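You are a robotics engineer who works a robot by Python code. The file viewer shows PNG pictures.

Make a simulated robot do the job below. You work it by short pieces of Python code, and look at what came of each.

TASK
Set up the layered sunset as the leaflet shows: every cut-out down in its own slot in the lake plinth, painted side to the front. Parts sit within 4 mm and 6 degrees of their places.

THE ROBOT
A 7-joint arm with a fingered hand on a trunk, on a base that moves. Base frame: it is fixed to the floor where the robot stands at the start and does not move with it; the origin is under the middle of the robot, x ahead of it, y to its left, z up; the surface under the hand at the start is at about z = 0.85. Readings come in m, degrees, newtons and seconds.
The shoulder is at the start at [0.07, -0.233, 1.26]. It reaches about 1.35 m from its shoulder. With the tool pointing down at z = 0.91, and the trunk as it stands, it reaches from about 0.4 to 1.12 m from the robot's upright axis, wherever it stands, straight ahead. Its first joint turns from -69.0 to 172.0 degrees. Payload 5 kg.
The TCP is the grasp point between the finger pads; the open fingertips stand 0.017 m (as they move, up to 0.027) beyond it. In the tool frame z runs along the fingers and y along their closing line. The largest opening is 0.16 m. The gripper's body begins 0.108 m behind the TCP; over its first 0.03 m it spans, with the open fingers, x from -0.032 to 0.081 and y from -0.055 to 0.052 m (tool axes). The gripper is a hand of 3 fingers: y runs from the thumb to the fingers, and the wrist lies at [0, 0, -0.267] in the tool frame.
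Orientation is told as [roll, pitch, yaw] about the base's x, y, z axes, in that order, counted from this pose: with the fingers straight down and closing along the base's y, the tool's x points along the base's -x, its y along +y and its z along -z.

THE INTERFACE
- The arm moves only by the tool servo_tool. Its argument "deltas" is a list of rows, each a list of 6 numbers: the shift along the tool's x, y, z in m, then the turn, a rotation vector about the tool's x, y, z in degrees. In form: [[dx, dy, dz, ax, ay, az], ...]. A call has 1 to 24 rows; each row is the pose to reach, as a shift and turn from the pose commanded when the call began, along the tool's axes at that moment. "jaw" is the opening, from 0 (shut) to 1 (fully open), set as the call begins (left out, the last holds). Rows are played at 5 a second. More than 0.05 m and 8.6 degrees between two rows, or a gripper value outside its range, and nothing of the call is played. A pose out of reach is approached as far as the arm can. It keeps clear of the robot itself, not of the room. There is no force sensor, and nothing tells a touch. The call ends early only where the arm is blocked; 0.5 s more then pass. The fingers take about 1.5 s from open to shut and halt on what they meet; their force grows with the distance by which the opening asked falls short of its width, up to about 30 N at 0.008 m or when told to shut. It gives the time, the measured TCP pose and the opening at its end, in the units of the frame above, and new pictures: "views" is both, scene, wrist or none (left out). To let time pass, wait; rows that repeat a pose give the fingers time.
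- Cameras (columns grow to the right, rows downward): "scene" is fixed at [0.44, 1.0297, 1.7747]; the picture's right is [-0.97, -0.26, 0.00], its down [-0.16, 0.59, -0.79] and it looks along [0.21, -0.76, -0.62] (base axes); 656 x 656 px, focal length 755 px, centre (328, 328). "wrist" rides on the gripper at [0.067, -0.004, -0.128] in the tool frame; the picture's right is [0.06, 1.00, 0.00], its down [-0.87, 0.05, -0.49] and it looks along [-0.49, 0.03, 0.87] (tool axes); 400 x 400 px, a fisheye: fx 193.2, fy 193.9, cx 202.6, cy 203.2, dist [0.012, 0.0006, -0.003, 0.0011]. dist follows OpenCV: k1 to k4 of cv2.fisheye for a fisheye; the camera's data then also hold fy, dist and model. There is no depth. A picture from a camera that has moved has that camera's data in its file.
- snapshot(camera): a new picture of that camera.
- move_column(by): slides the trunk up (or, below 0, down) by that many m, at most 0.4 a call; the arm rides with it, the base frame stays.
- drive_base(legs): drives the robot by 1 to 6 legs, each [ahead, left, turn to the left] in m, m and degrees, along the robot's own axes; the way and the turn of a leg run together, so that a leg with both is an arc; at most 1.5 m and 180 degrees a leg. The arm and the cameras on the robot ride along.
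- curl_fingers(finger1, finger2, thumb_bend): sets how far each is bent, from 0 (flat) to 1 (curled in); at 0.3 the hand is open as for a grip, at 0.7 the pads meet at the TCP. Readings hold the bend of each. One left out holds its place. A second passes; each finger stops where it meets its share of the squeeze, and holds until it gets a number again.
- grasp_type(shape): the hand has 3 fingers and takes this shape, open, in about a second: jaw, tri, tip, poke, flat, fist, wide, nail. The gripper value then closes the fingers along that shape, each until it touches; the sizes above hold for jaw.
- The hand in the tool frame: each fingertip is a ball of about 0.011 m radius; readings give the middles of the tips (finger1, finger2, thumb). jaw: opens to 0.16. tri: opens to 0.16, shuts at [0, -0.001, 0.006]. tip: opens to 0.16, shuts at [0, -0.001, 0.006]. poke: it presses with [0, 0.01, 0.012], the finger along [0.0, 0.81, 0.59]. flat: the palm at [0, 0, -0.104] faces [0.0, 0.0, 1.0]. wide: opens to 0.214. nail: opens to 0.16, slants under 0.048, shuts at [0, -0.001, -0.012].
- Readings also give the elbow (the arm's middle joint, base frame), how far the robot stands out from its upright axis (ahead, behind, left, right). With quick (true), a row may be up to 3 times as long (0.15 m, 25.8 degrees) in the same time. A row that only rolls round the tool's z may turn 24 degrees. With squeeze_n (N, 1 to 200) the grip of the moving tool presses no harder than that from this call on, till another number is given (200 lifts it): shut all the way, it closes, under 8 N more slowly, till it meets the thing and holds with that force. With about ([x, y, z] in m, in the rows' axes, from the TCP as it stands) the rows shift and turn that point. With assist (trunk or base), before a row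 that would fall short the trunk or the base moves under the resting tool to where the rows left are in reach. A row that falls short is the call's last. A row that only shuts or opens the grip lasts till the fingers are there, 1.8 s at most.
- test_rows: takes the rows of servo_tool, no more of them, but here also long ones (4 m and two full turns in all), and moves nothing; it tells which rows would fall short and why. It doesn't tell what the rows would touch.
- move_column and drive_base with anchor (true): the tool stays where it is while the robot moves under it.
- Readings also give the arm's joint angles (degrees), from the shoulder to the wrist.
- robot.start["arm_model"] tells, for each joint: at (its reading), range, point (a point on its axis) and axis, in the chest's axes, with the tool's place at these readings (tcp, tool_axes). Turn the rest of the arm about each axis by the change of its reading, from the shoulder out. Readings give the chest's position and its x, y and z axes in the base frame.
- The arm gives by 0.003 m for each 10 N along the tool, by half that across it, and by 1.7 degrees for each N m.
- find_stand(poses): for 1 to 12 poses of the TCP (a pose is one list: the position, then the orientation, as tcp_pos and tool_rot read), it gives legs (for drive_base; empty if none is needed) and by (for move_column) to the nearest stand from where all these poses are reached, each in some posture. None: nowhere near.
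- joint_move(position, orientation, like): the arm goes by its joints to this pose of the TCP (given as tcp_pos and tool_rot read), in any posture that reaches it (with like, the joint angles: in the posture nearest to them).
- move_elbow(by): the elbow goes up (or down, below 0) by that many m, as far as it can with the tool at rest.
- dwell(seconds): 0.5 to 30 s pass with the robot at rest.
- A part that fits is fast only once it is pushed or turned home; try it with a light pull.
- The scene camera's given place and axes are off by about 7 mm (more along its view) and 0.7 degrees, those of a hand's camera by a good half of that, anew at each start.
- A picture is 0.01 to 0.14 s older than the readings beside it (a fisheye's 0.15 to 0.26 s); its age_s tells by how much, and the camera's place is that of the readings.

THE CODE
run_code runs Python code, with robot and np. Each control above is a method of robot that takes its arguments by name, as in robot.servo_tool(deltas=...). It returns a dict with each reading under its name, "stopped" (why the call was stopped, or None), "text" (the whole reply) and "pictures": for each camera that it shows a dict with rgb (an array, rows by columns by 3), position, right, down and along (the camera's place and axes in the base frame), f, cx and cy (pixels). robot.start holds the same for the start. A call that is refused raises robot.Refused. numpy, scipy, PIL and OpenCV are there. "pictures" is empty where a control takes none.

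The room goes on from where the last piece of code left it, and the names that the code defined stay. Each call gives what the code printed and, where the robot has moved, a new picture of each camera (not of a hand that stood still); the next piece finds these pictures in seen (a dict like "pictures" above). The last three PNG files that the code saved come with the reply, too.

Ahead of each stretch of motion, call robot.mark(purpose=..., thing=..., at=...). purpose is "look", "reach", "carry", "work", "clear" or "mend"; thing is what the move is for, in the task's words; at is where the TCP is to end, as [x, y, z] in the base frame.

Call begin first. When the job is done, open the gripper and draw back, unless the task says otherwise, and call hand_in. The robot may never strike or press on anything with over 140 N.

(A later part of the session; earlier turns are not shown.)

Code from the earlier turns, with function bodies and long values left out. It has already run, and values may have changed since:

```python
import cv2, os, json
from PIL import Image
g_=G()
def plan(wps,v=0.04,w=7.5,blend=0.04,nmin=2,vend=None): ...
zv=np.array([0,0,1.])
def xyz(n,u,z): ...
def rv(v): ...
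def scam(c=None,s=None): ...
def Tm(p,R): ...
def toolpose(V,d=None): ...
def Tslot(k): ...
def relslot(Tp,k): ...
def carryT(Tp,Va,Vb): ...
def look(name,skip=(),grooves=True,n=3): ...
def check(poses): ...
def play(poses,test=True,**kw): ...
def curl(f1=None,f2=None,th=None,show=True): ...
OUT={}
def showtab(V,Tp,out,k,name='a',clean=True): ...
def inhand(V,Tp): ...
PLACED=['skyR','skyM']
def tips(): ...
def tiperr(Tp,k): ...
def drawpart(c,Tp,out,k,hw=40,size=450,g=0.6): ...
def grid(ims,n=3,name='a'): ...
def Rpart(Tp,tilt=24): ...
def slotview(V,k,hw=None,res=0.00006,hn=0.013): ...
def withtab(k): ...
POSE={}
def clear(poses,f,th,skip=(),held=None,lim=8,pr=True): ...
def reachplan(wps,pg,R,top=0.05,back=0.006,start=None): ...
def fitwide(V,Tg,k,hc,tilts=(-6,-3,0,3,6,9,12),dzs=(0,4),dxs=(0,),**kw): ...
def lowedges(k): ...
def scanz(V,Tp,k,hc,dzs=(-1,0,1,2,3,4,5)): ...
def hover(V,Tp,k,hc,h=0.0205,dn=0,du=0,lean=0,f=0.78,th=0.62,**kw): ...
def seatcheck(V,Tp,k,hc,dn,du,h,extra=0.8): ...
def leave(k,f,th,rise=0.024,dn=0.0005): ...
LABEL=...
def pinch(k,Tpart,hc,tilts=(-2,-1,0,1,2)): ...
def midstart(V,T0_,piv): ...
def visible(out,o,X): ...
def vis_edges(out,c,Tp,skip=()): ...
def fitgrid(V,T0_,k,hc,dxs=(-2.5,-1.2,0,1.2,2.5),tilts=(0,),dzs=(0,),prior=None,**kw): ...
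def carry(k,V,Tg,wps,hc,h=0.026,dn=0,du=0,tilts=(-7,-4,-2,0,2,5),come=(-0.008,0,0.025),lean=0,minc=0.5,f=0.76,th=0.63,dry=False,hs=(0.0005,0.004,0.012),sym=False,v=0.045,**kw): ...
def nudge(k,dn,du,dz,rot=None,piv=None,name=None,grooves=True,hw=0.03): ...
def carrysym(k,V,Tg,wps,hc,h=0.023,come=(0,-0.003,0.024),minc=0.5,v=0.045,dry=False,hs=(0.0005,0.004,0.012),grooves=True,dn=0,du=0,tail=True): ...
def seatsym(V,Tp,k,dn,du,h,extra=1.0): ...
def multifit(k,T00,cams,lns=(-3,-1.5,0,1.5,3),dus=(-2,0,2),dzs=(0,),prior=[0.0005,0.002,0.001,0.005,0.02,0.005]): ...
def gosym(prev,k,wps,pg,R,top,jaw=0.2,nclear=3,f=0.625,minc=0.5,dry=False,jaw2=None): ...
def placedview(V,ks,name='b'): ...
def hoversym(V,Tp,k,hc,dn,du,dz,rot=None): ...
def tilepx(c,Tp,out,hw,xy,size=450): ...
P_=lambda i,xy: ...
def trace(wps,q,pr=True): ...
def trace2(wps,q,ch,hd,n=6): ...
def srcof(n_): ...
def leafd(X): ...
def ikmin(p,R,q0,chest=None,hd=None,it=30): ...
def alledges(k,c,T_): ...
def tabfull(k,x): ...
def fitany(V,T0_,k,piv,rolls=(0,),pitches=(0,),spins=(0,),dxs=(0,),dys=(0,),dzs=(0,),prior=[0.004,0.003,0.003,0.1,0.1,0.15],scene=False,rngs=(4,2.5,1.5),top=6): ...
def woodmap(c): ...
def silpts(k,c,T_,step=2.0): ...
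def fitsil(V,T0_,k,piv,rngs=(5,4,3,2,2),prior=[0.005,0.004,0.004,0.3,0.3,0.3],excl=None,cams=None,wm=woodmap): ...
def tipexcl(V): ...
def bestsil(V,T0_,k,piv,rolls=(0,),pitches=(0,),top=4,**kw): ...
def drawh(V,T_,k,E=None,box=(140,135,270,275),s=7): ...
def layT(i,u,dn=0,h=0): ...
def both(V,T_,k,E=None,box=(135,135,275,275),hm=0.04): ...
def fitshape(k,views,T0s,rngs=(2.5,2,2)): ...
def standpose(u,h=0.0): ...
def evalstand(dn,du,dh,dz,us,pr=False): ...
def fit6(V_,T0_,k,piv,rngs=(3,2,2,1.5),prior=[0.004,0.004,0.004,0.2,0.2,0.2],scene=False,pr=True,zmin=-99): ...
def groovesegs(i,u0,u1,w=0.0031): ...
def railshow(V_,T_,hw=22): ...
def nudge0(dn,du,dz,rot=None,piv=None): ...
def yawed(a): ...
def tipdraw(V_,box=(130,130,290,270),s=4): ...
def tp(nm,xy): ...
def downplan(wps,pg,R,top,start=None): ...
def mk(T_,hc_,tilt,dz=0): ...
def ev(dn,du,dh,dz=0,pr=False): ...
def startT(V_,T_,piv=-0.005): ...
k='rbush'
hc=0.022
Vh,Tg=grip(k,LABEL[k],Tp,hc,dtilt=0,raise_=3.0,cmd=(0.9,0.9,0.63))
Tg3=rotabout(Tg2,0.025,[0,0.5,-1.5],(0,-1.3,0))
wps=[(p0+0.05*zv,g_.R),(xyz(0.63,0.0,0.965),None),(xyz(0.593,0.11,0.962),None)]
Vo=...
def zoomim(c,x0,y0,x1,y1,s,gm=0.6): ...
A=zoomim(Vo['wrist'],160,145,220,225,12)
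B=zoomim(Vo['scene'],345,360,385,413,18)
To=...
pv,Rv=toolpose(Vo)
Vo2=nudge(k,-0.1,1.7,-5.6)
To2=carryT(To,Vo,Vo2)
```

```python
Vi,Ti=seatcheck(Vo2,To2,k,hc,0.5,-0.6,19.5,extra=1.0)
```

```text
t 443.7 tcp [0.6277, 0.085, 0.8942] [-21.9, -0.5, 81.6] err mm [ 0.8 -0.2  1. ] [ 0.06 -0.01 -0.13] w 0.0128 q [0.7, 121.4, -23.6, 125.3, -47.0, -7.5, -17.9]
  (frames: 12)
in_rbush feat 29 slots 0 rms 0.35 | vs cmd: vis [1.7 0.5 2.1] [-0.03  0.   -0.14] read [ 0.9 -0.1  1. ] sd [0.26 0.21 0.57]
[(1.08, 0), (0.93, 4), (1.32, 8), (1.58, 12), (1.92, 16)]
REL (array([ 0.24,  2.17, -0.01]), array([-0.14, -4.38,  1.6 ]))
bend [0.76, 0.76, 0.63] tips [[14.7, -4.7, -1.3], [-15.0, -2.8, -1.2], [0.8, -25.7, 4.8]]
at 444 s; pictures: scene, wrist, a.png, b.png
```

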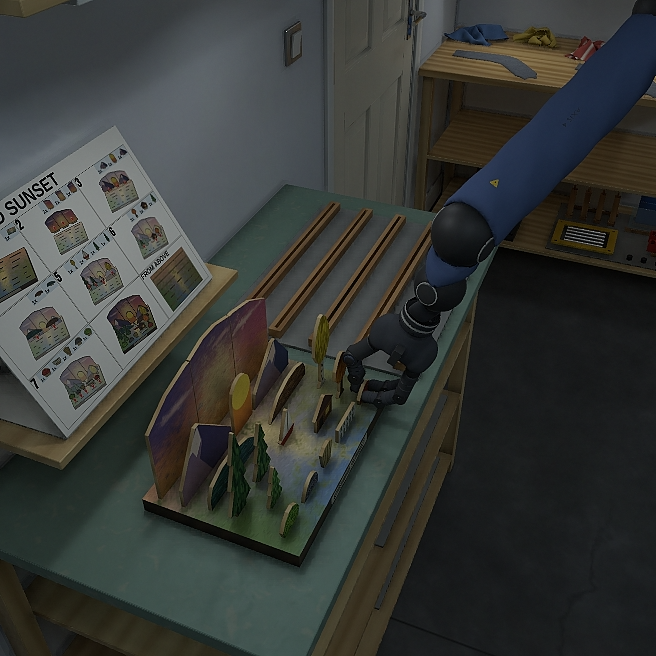

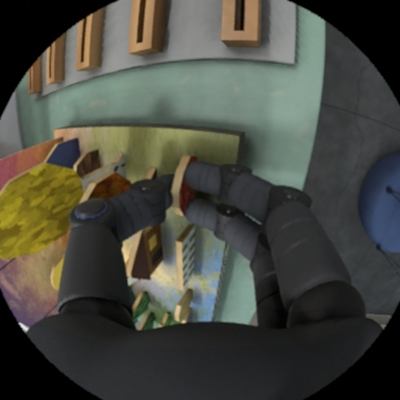

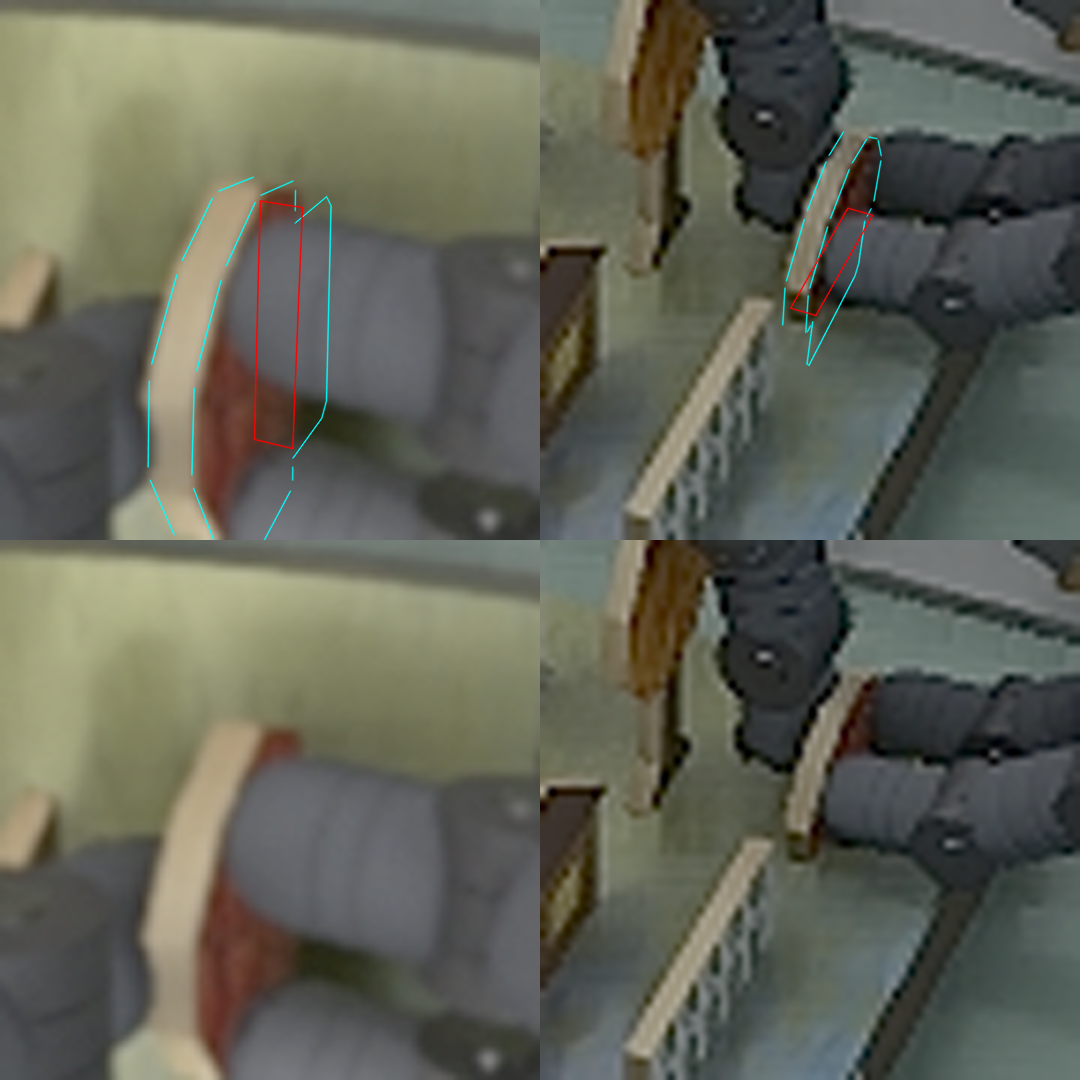

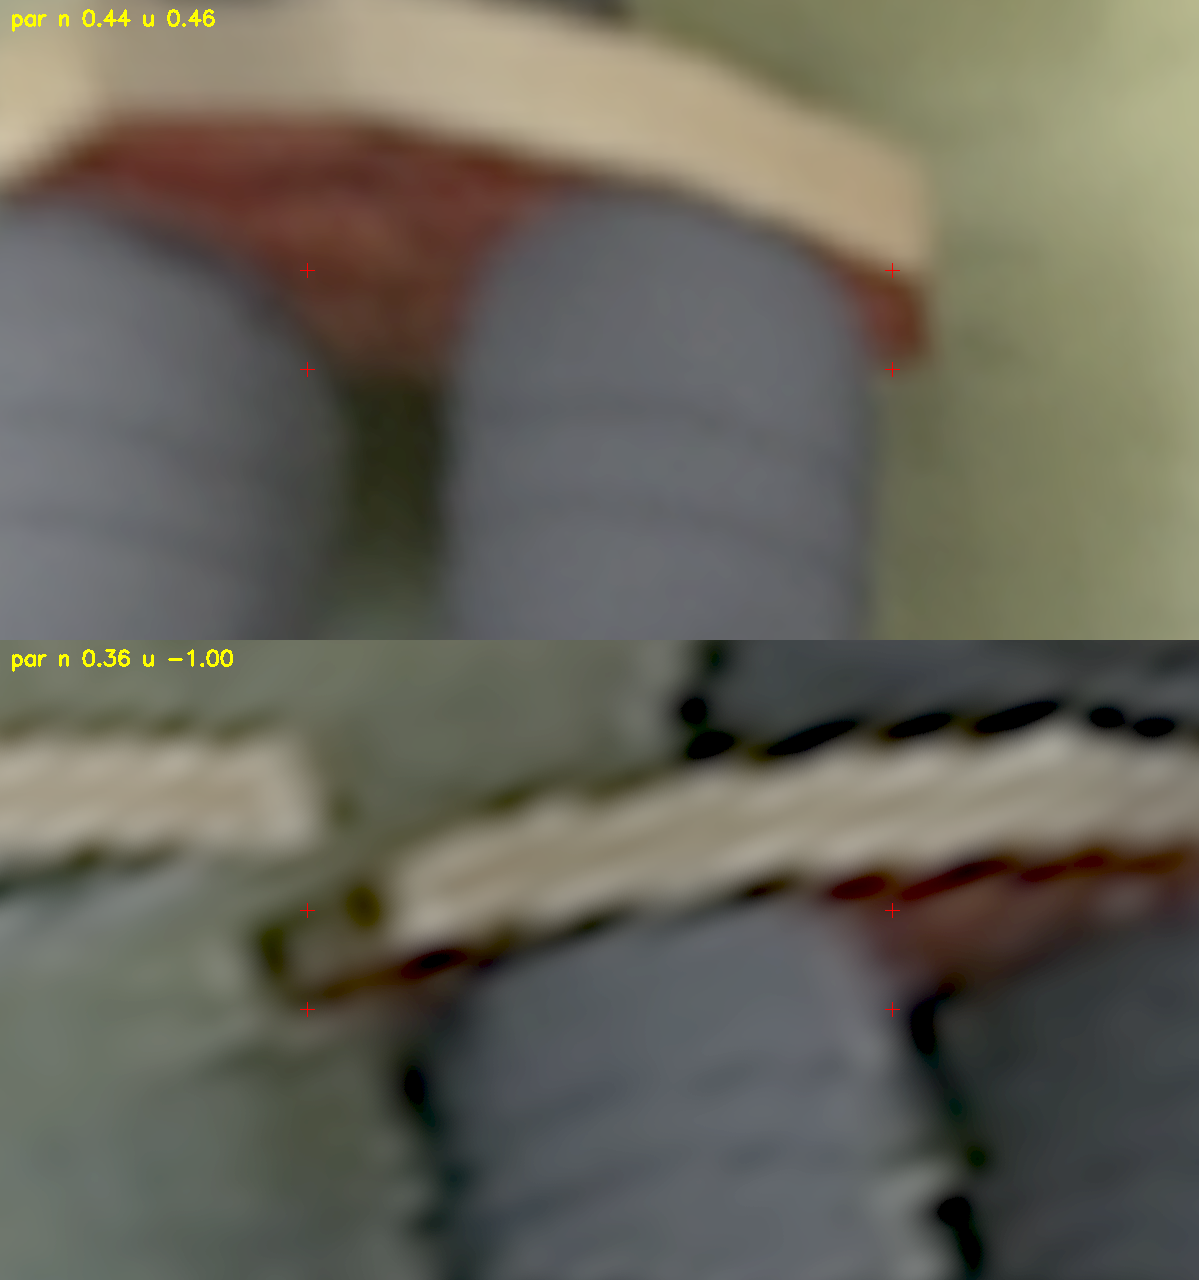

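```python
PLACED.append('rbush')
pv,Rv=toolpose(Vi); p0,R0c=g_.p.copy(),g_.R; E0=xyz(0.001,0,0.0012)
for f,th in ((0.76,0.627),(0.73,0.615),(0.73,0.61),(0.73,0.605)):
    clear([(p0+E0,R0c),(p0+E0+0.025*zv,R0c)],f,th,lim=8)
rel=[(p0+xyz(0,-0.001,0.003),R0c),(p0+xyz(0,-0.005,0.012),R0c),(p0+xyz(-0.001,-0.012,0.028),R0c),(p0+xyz(-0.012,-0.016,0.05),R0c)]
Rf=Rpart(Tslot(k),30); pf=xyz(0.50,0.20,1.06)
g_.p=rel[-1][0]
try: pl=plan([(p0+xyz(-0.05,-0.01,0.085),R0c),(pf,Rf)],v=0.04,blend=0.02)
finally: g_.p=p0
clear([(p+E0,R) for p,R in rel+pl],0.73,0.61,lim=14); clear([(p+E0,R) for p,R in pl[1:]],0.6,0.5,lim=20); print(len(pl),check(rel+pl))
```

```text
clear f0.76 th0.63 {'rbush': (-2.0, 'th distal', '0/7'), 'orange': (3.1, 'th middle', '0/7')}
clear f0.73 th0.61 {'plinth': (3.9, 'f1 distal', '0/7'), 'rbush': (0.4, 'th distal', '0/7'), 'orange': (2.2, 'th middle', '0/7')}
clear f0.73 th0.61 {'plinth': (3.9, 'f1 distal', '0/7'), 'rbush': (1.4, 'th distal', '0/7'), 'orange': (1.8, 'th middle', '0/7')}
clear f0.73 th0.60 {'plinth': (3.9, 'f1 distal', '0/7'), 'rbush': (2.4, 'th distal', '0/7'), 'orange': (1.5, 'th middle', '0/7')}
clear f0.73 th0.61 {'plinth': (6.9, 'f1 distal', '0/58'), 'rbush': (1.3, 'th distal', '3/58'), 'orange': (1.8, 'th middle', '0/58')}
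clear f0.60 th0.50 {}
6 (True, 'every row is in reach')
at 444 s; pictures: scene, wrist
```

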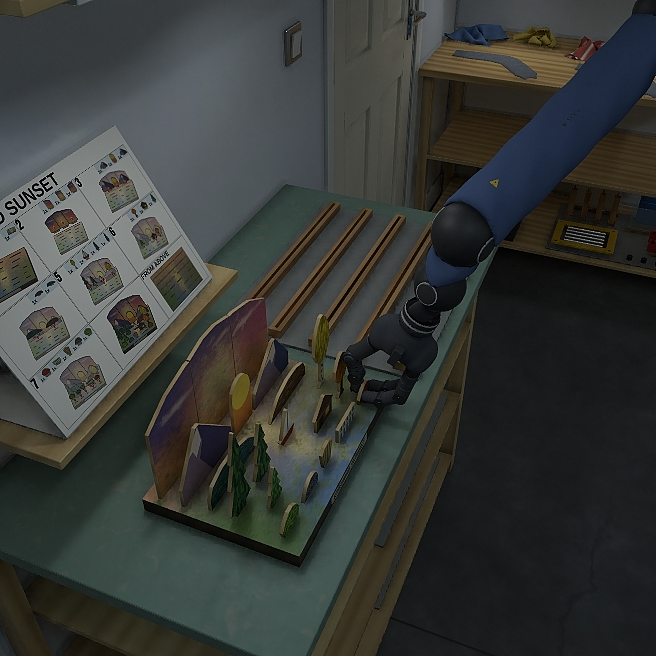

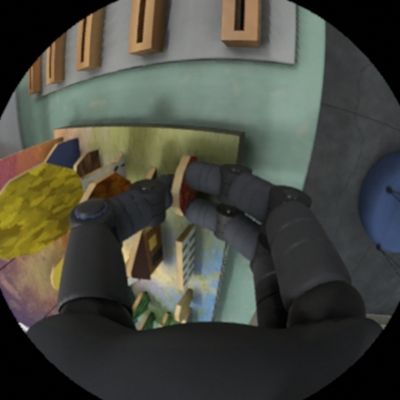

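```python
robot.mark(purpose='clear',thing=LABEL[k],at=pf.tolist())
curl(0.73,0.73,0.608)
play(rel+pl[:2],quiet=True)
play(pl[2:],jaw=0.8); tips()
Vf=look('final',skip=PLACED)
placedview(Vf,['rbush','fence','reeds','rock','gbush','orange'],name='b')
Image.fromarray(np.hstack([zoomim(Vf['scene'],130,280,410,570,3.2,0.7),cv2.resize(zoomim(Vf['wrist'],0,0,400,400,2,0.8),(928,928),interpolation=cv2.INTER_CUBIC)])).save('a.png')
```

```text
bend [0.73, 0.73, 0.59] tips [[15.4, 3.8, 1.8], [-14.8, 2.9, 1.8], [-0.4, -33.5, 3.6]] w 0.025 None
t 448.6 tcp [0.5218, 0.1279, 1.0625] [-29.9, 0.0, 82.2] err mm [-1.2 -0.6  2.5] [ 0.01  0.1  -0.18] w 0.1268 q [19.0, 132.9, -18.7, 142.1, -56.2, -2.4, -5.6]
bend [0.38, 0.38, 0.38] tips [[15.0, 74.2, 6.1], [-14.9, 73.8, 5.5], [0.4, -76.2, 5.8]]
  (frames: 12)
final feat 21 slots 0 rms 0.25 | vs cmd: vis [-0.5 -1.1  1.8] [-0.08  0.11 -0.33] read [-1.1 -0.7  2.5] sd [0.74 0.67 0.9 ]
at 449 s; pictures: scene, wrist, b.png, a.png
```

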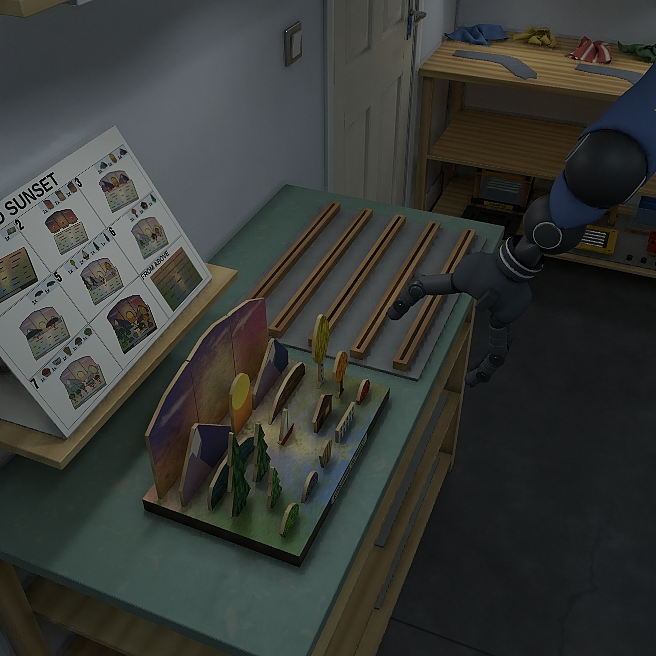

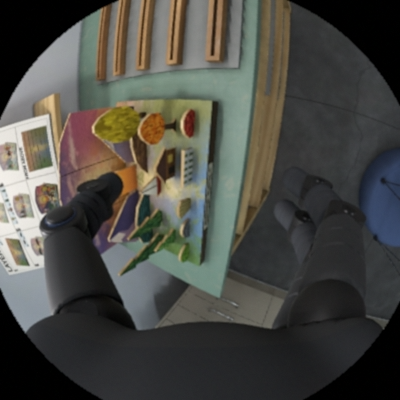

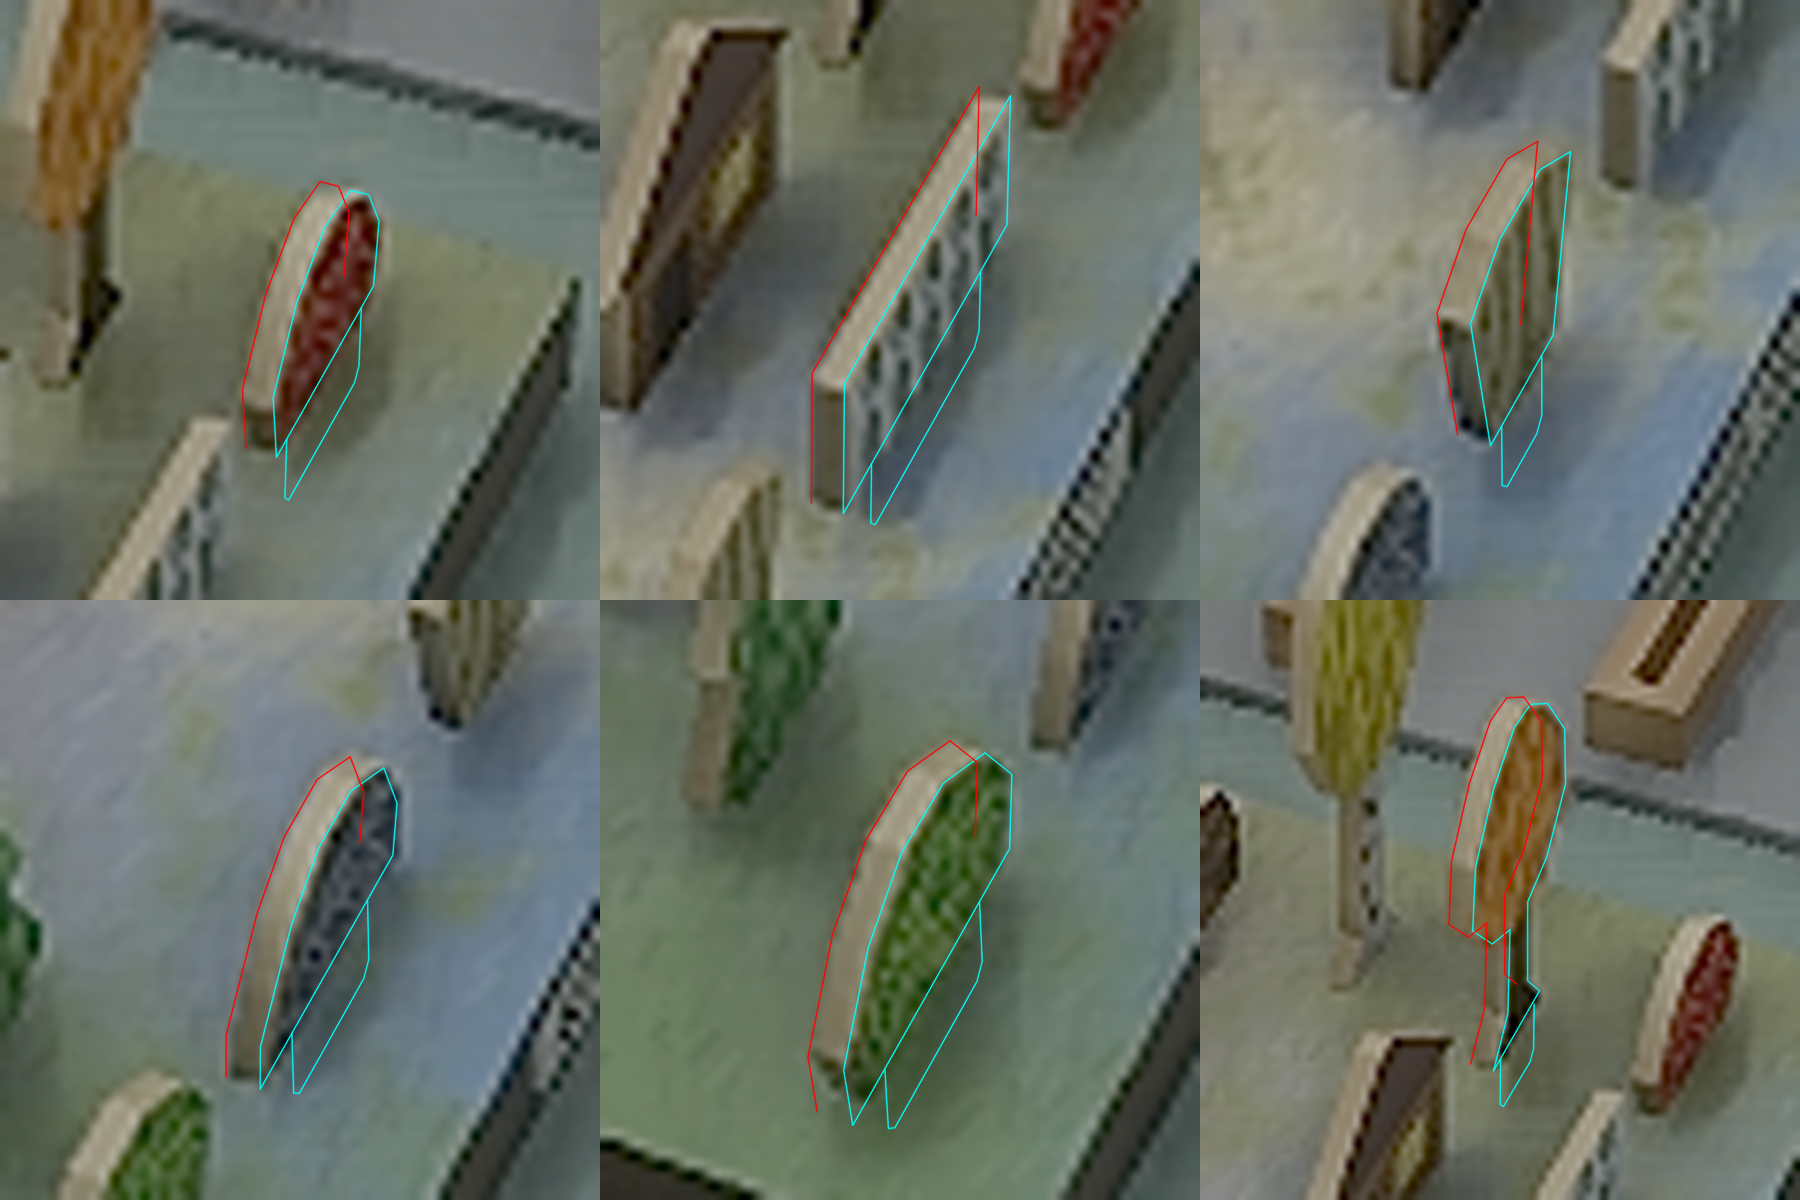

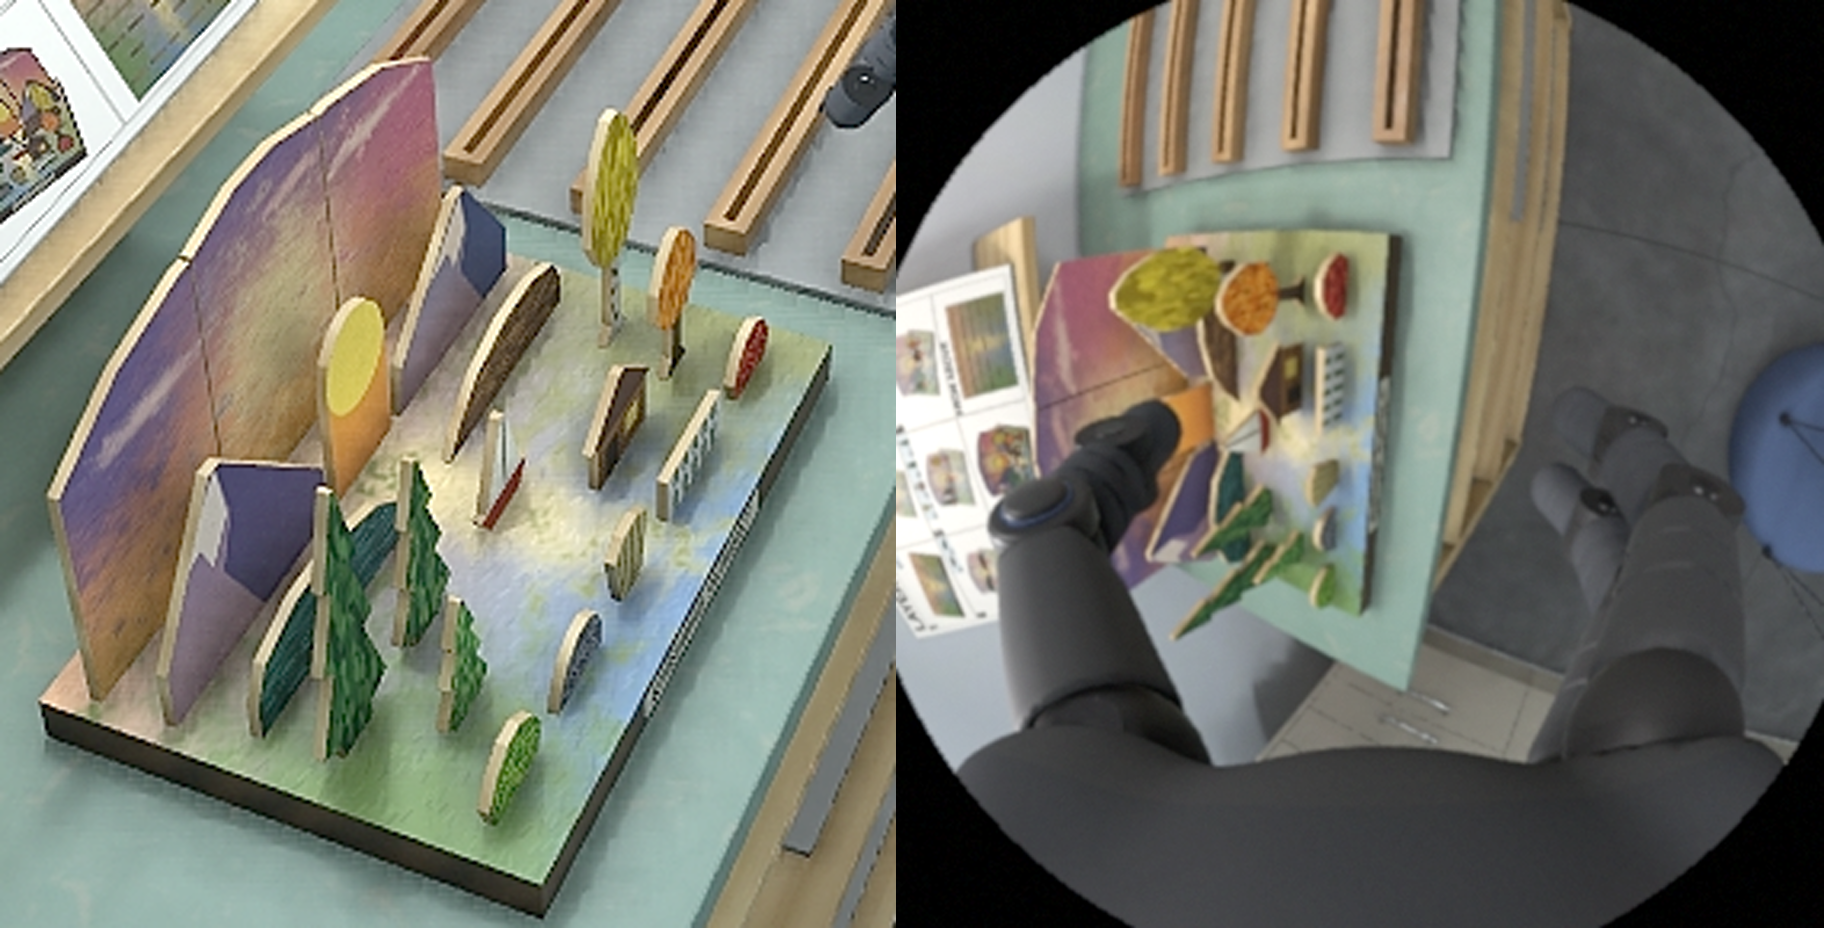

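```python
placedview(Vf,['skyL','skyM','skyR','sun','mtnA','mtnB'],name='a')
grid([drawpart(scam(Vf['scene']),Tslot(kk),OUT[kk],kk,int(max(30,max(p[1] for p in OUT[kk])*0.42,max(abs(p[0]) for p in OUT[kk])*0.6)),480) for kk in ['teal','brown','birch','pineT','pineM','boat','cabin','pineS']],n=4,name='b')
# leaflet, rectified from the scene camera
im=np.mean([robot.snapshot(camera='scene')['pictures']['scene']['rgb'].astype(float) for _ in range(8)],0)
a=((im/np.percentile(im[130:430,0:210],99.5)).clip(0,1)**0.8*255).astype(np.uint8)
src=np.float32([[116,126],[212,277],[66,436],[-60,235]])
Hm=cv2.getPerspectiveTransform(src,np.float32([[1500,0],[1500,1150],[0,1150],[0,0]]))
Image.fromarray(cv2.warpPerspective(a,Hm,(1520,1170),flags=cv2.INTER_CUBIC)).save('c.png')
print(len(PLACED),sorted(set(OUT)-set(PLACED)))
```

```text
20 []
at 449 s; pictures: a.png, b.png, c.png
```

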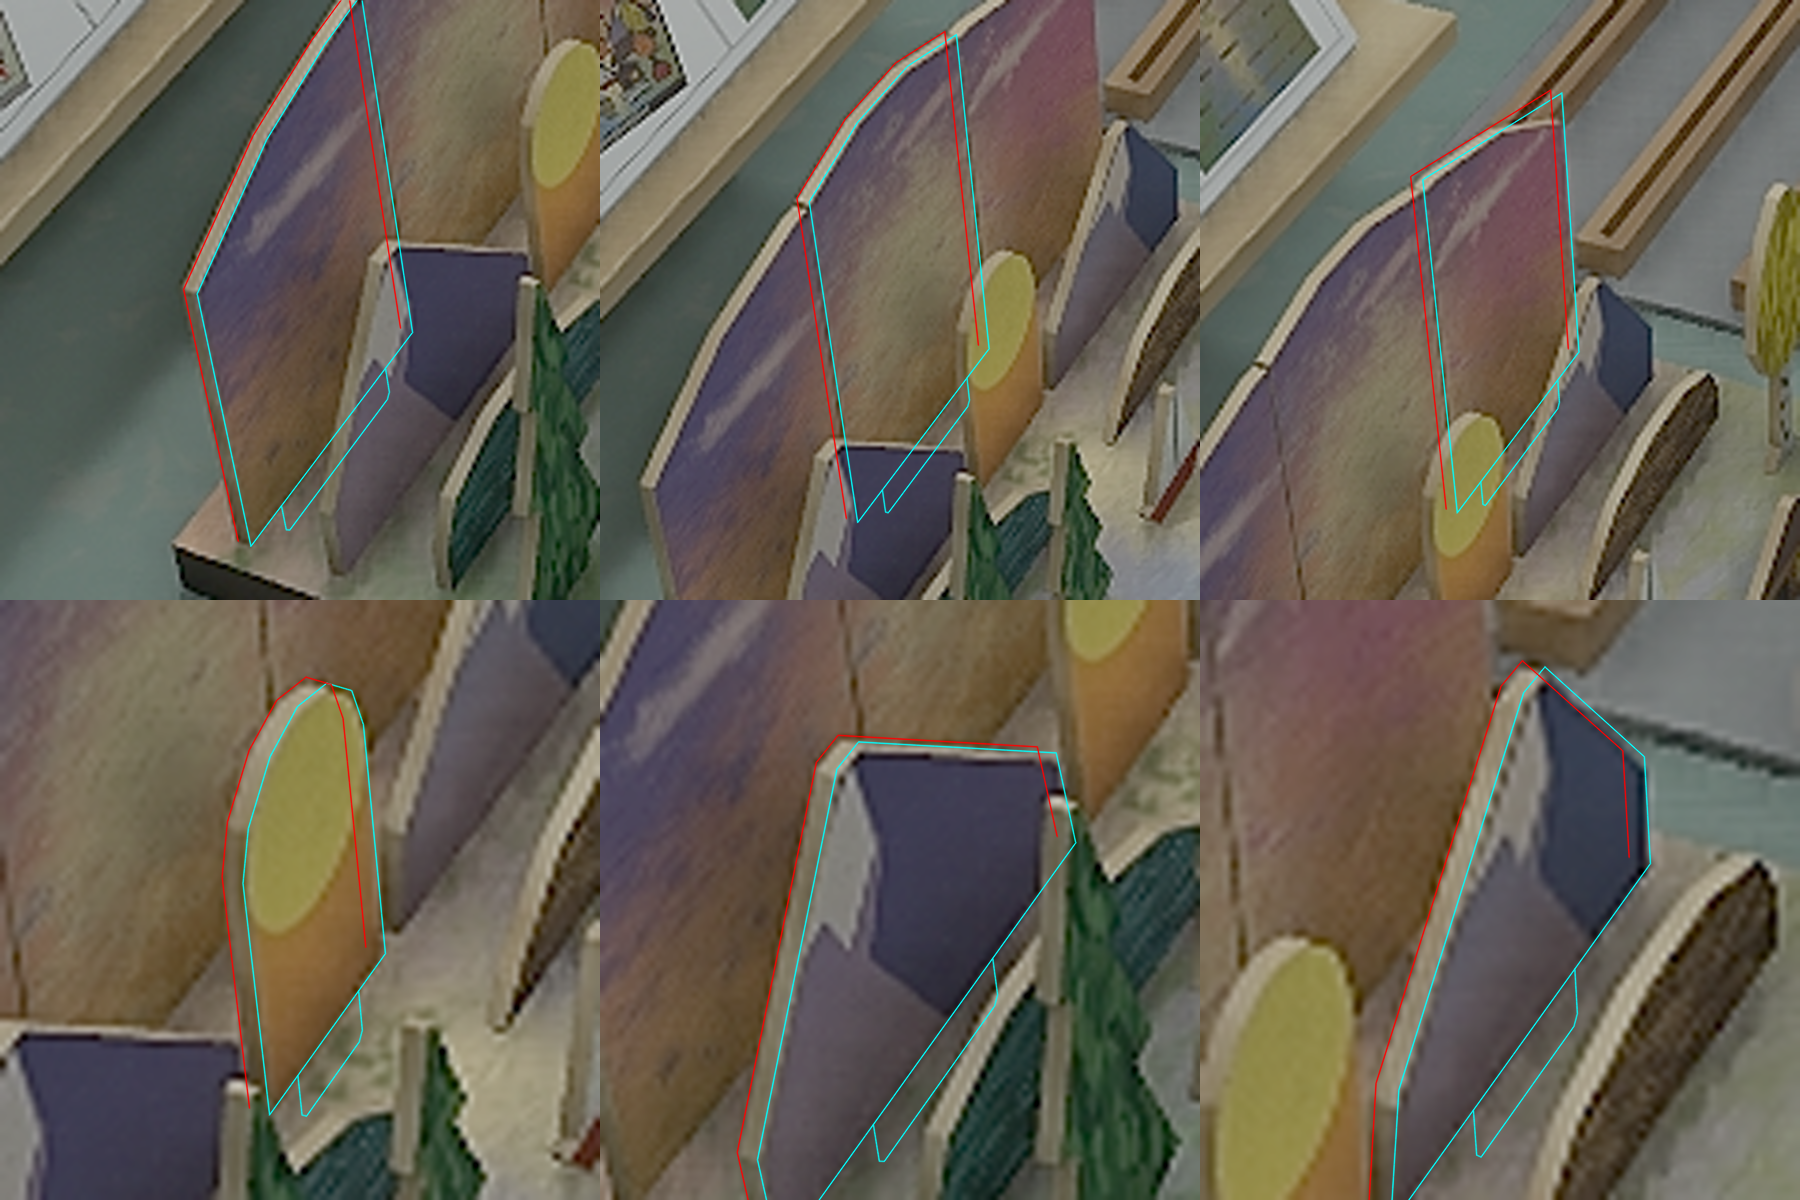

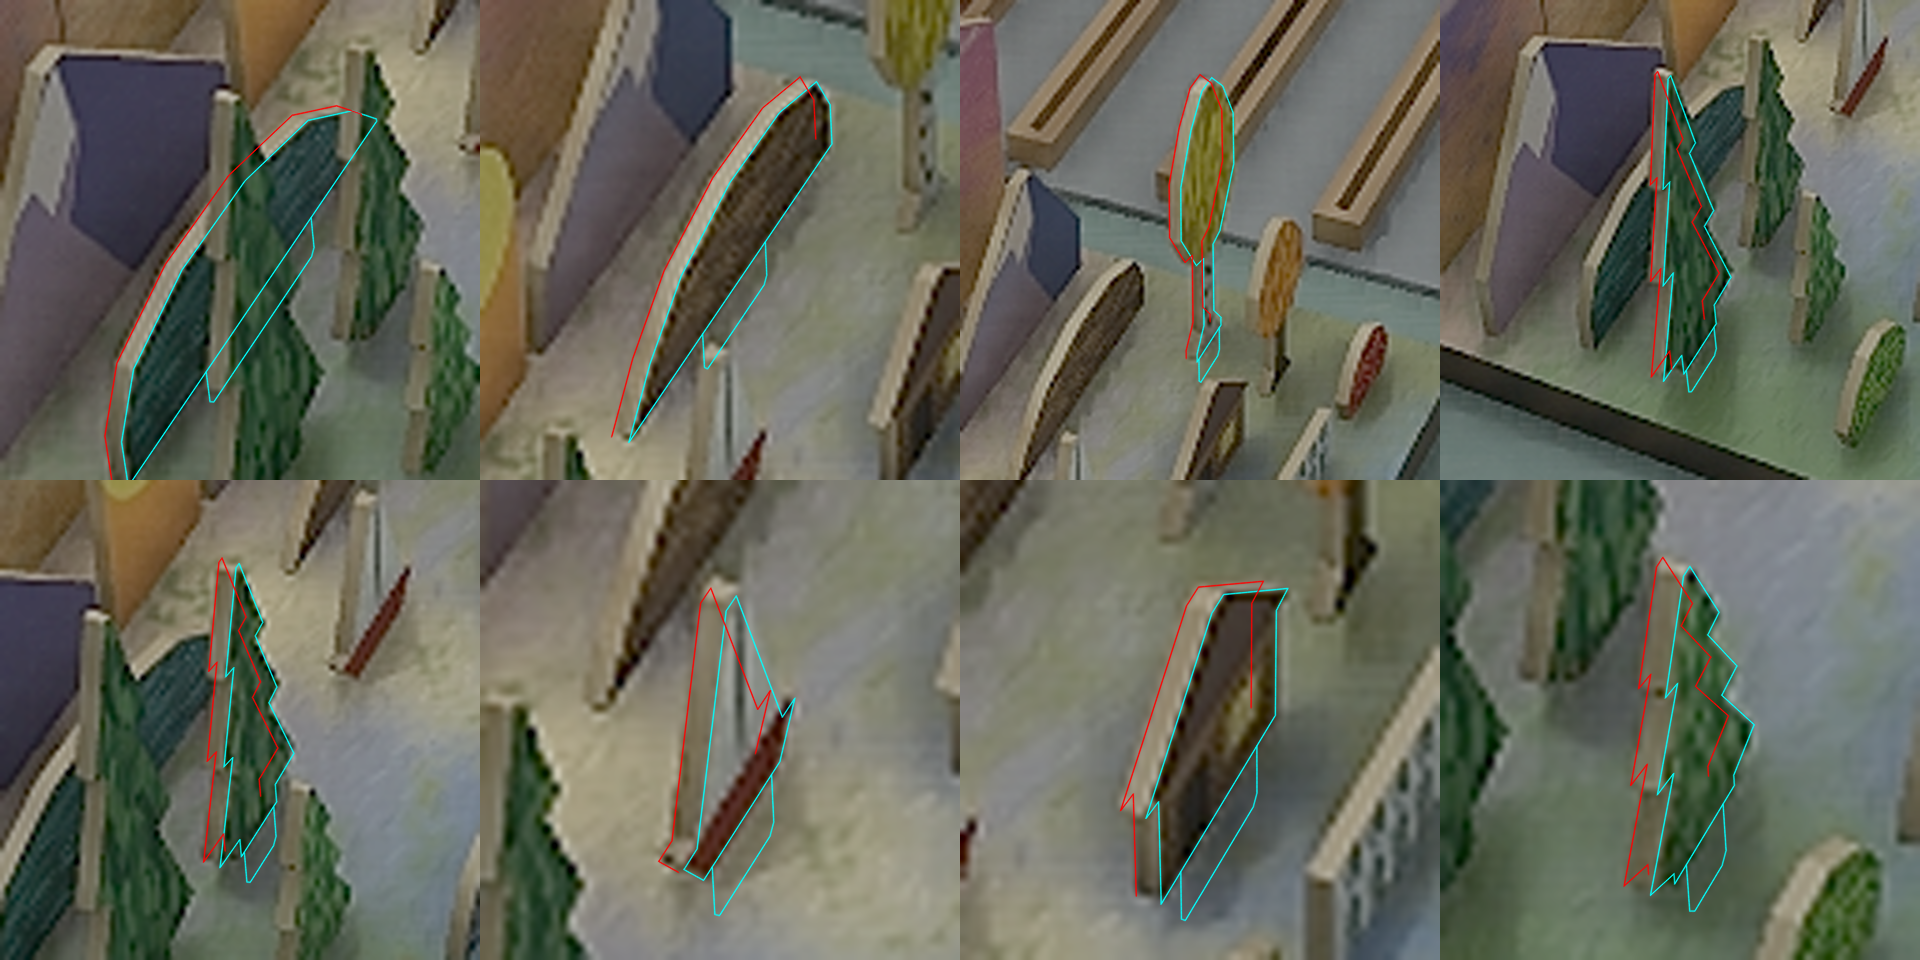

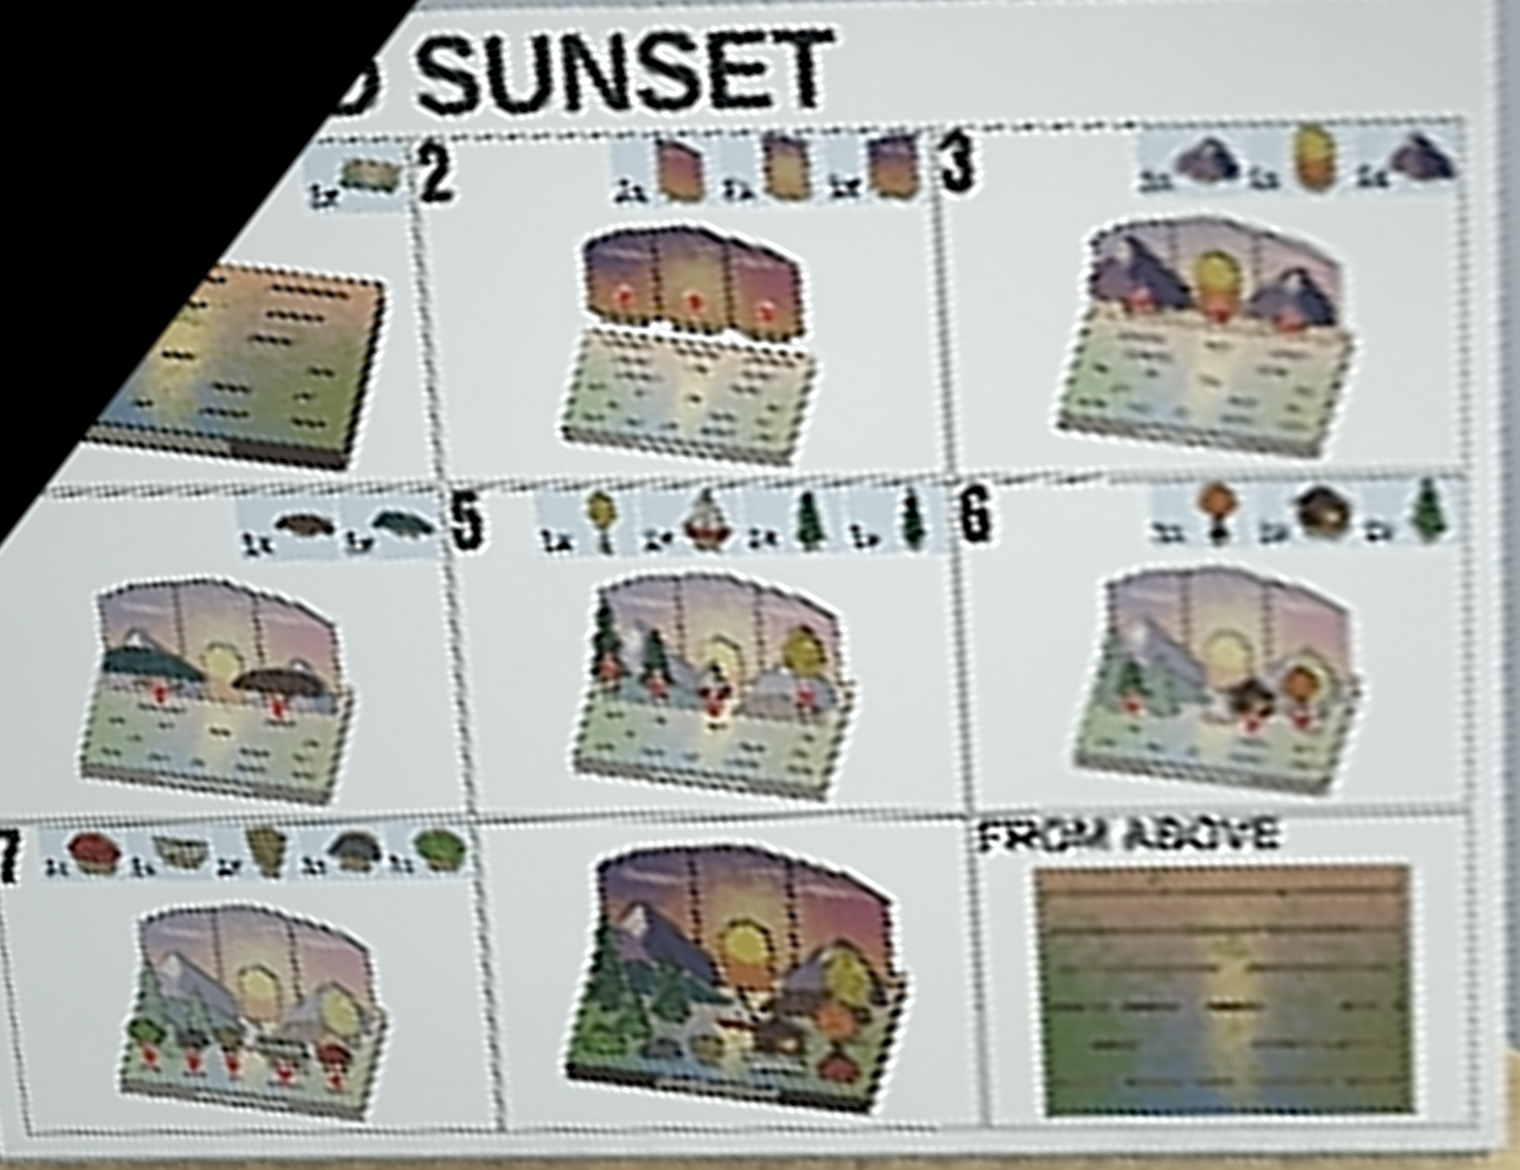

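Request:
hand_in()

```text
Handed in.
```

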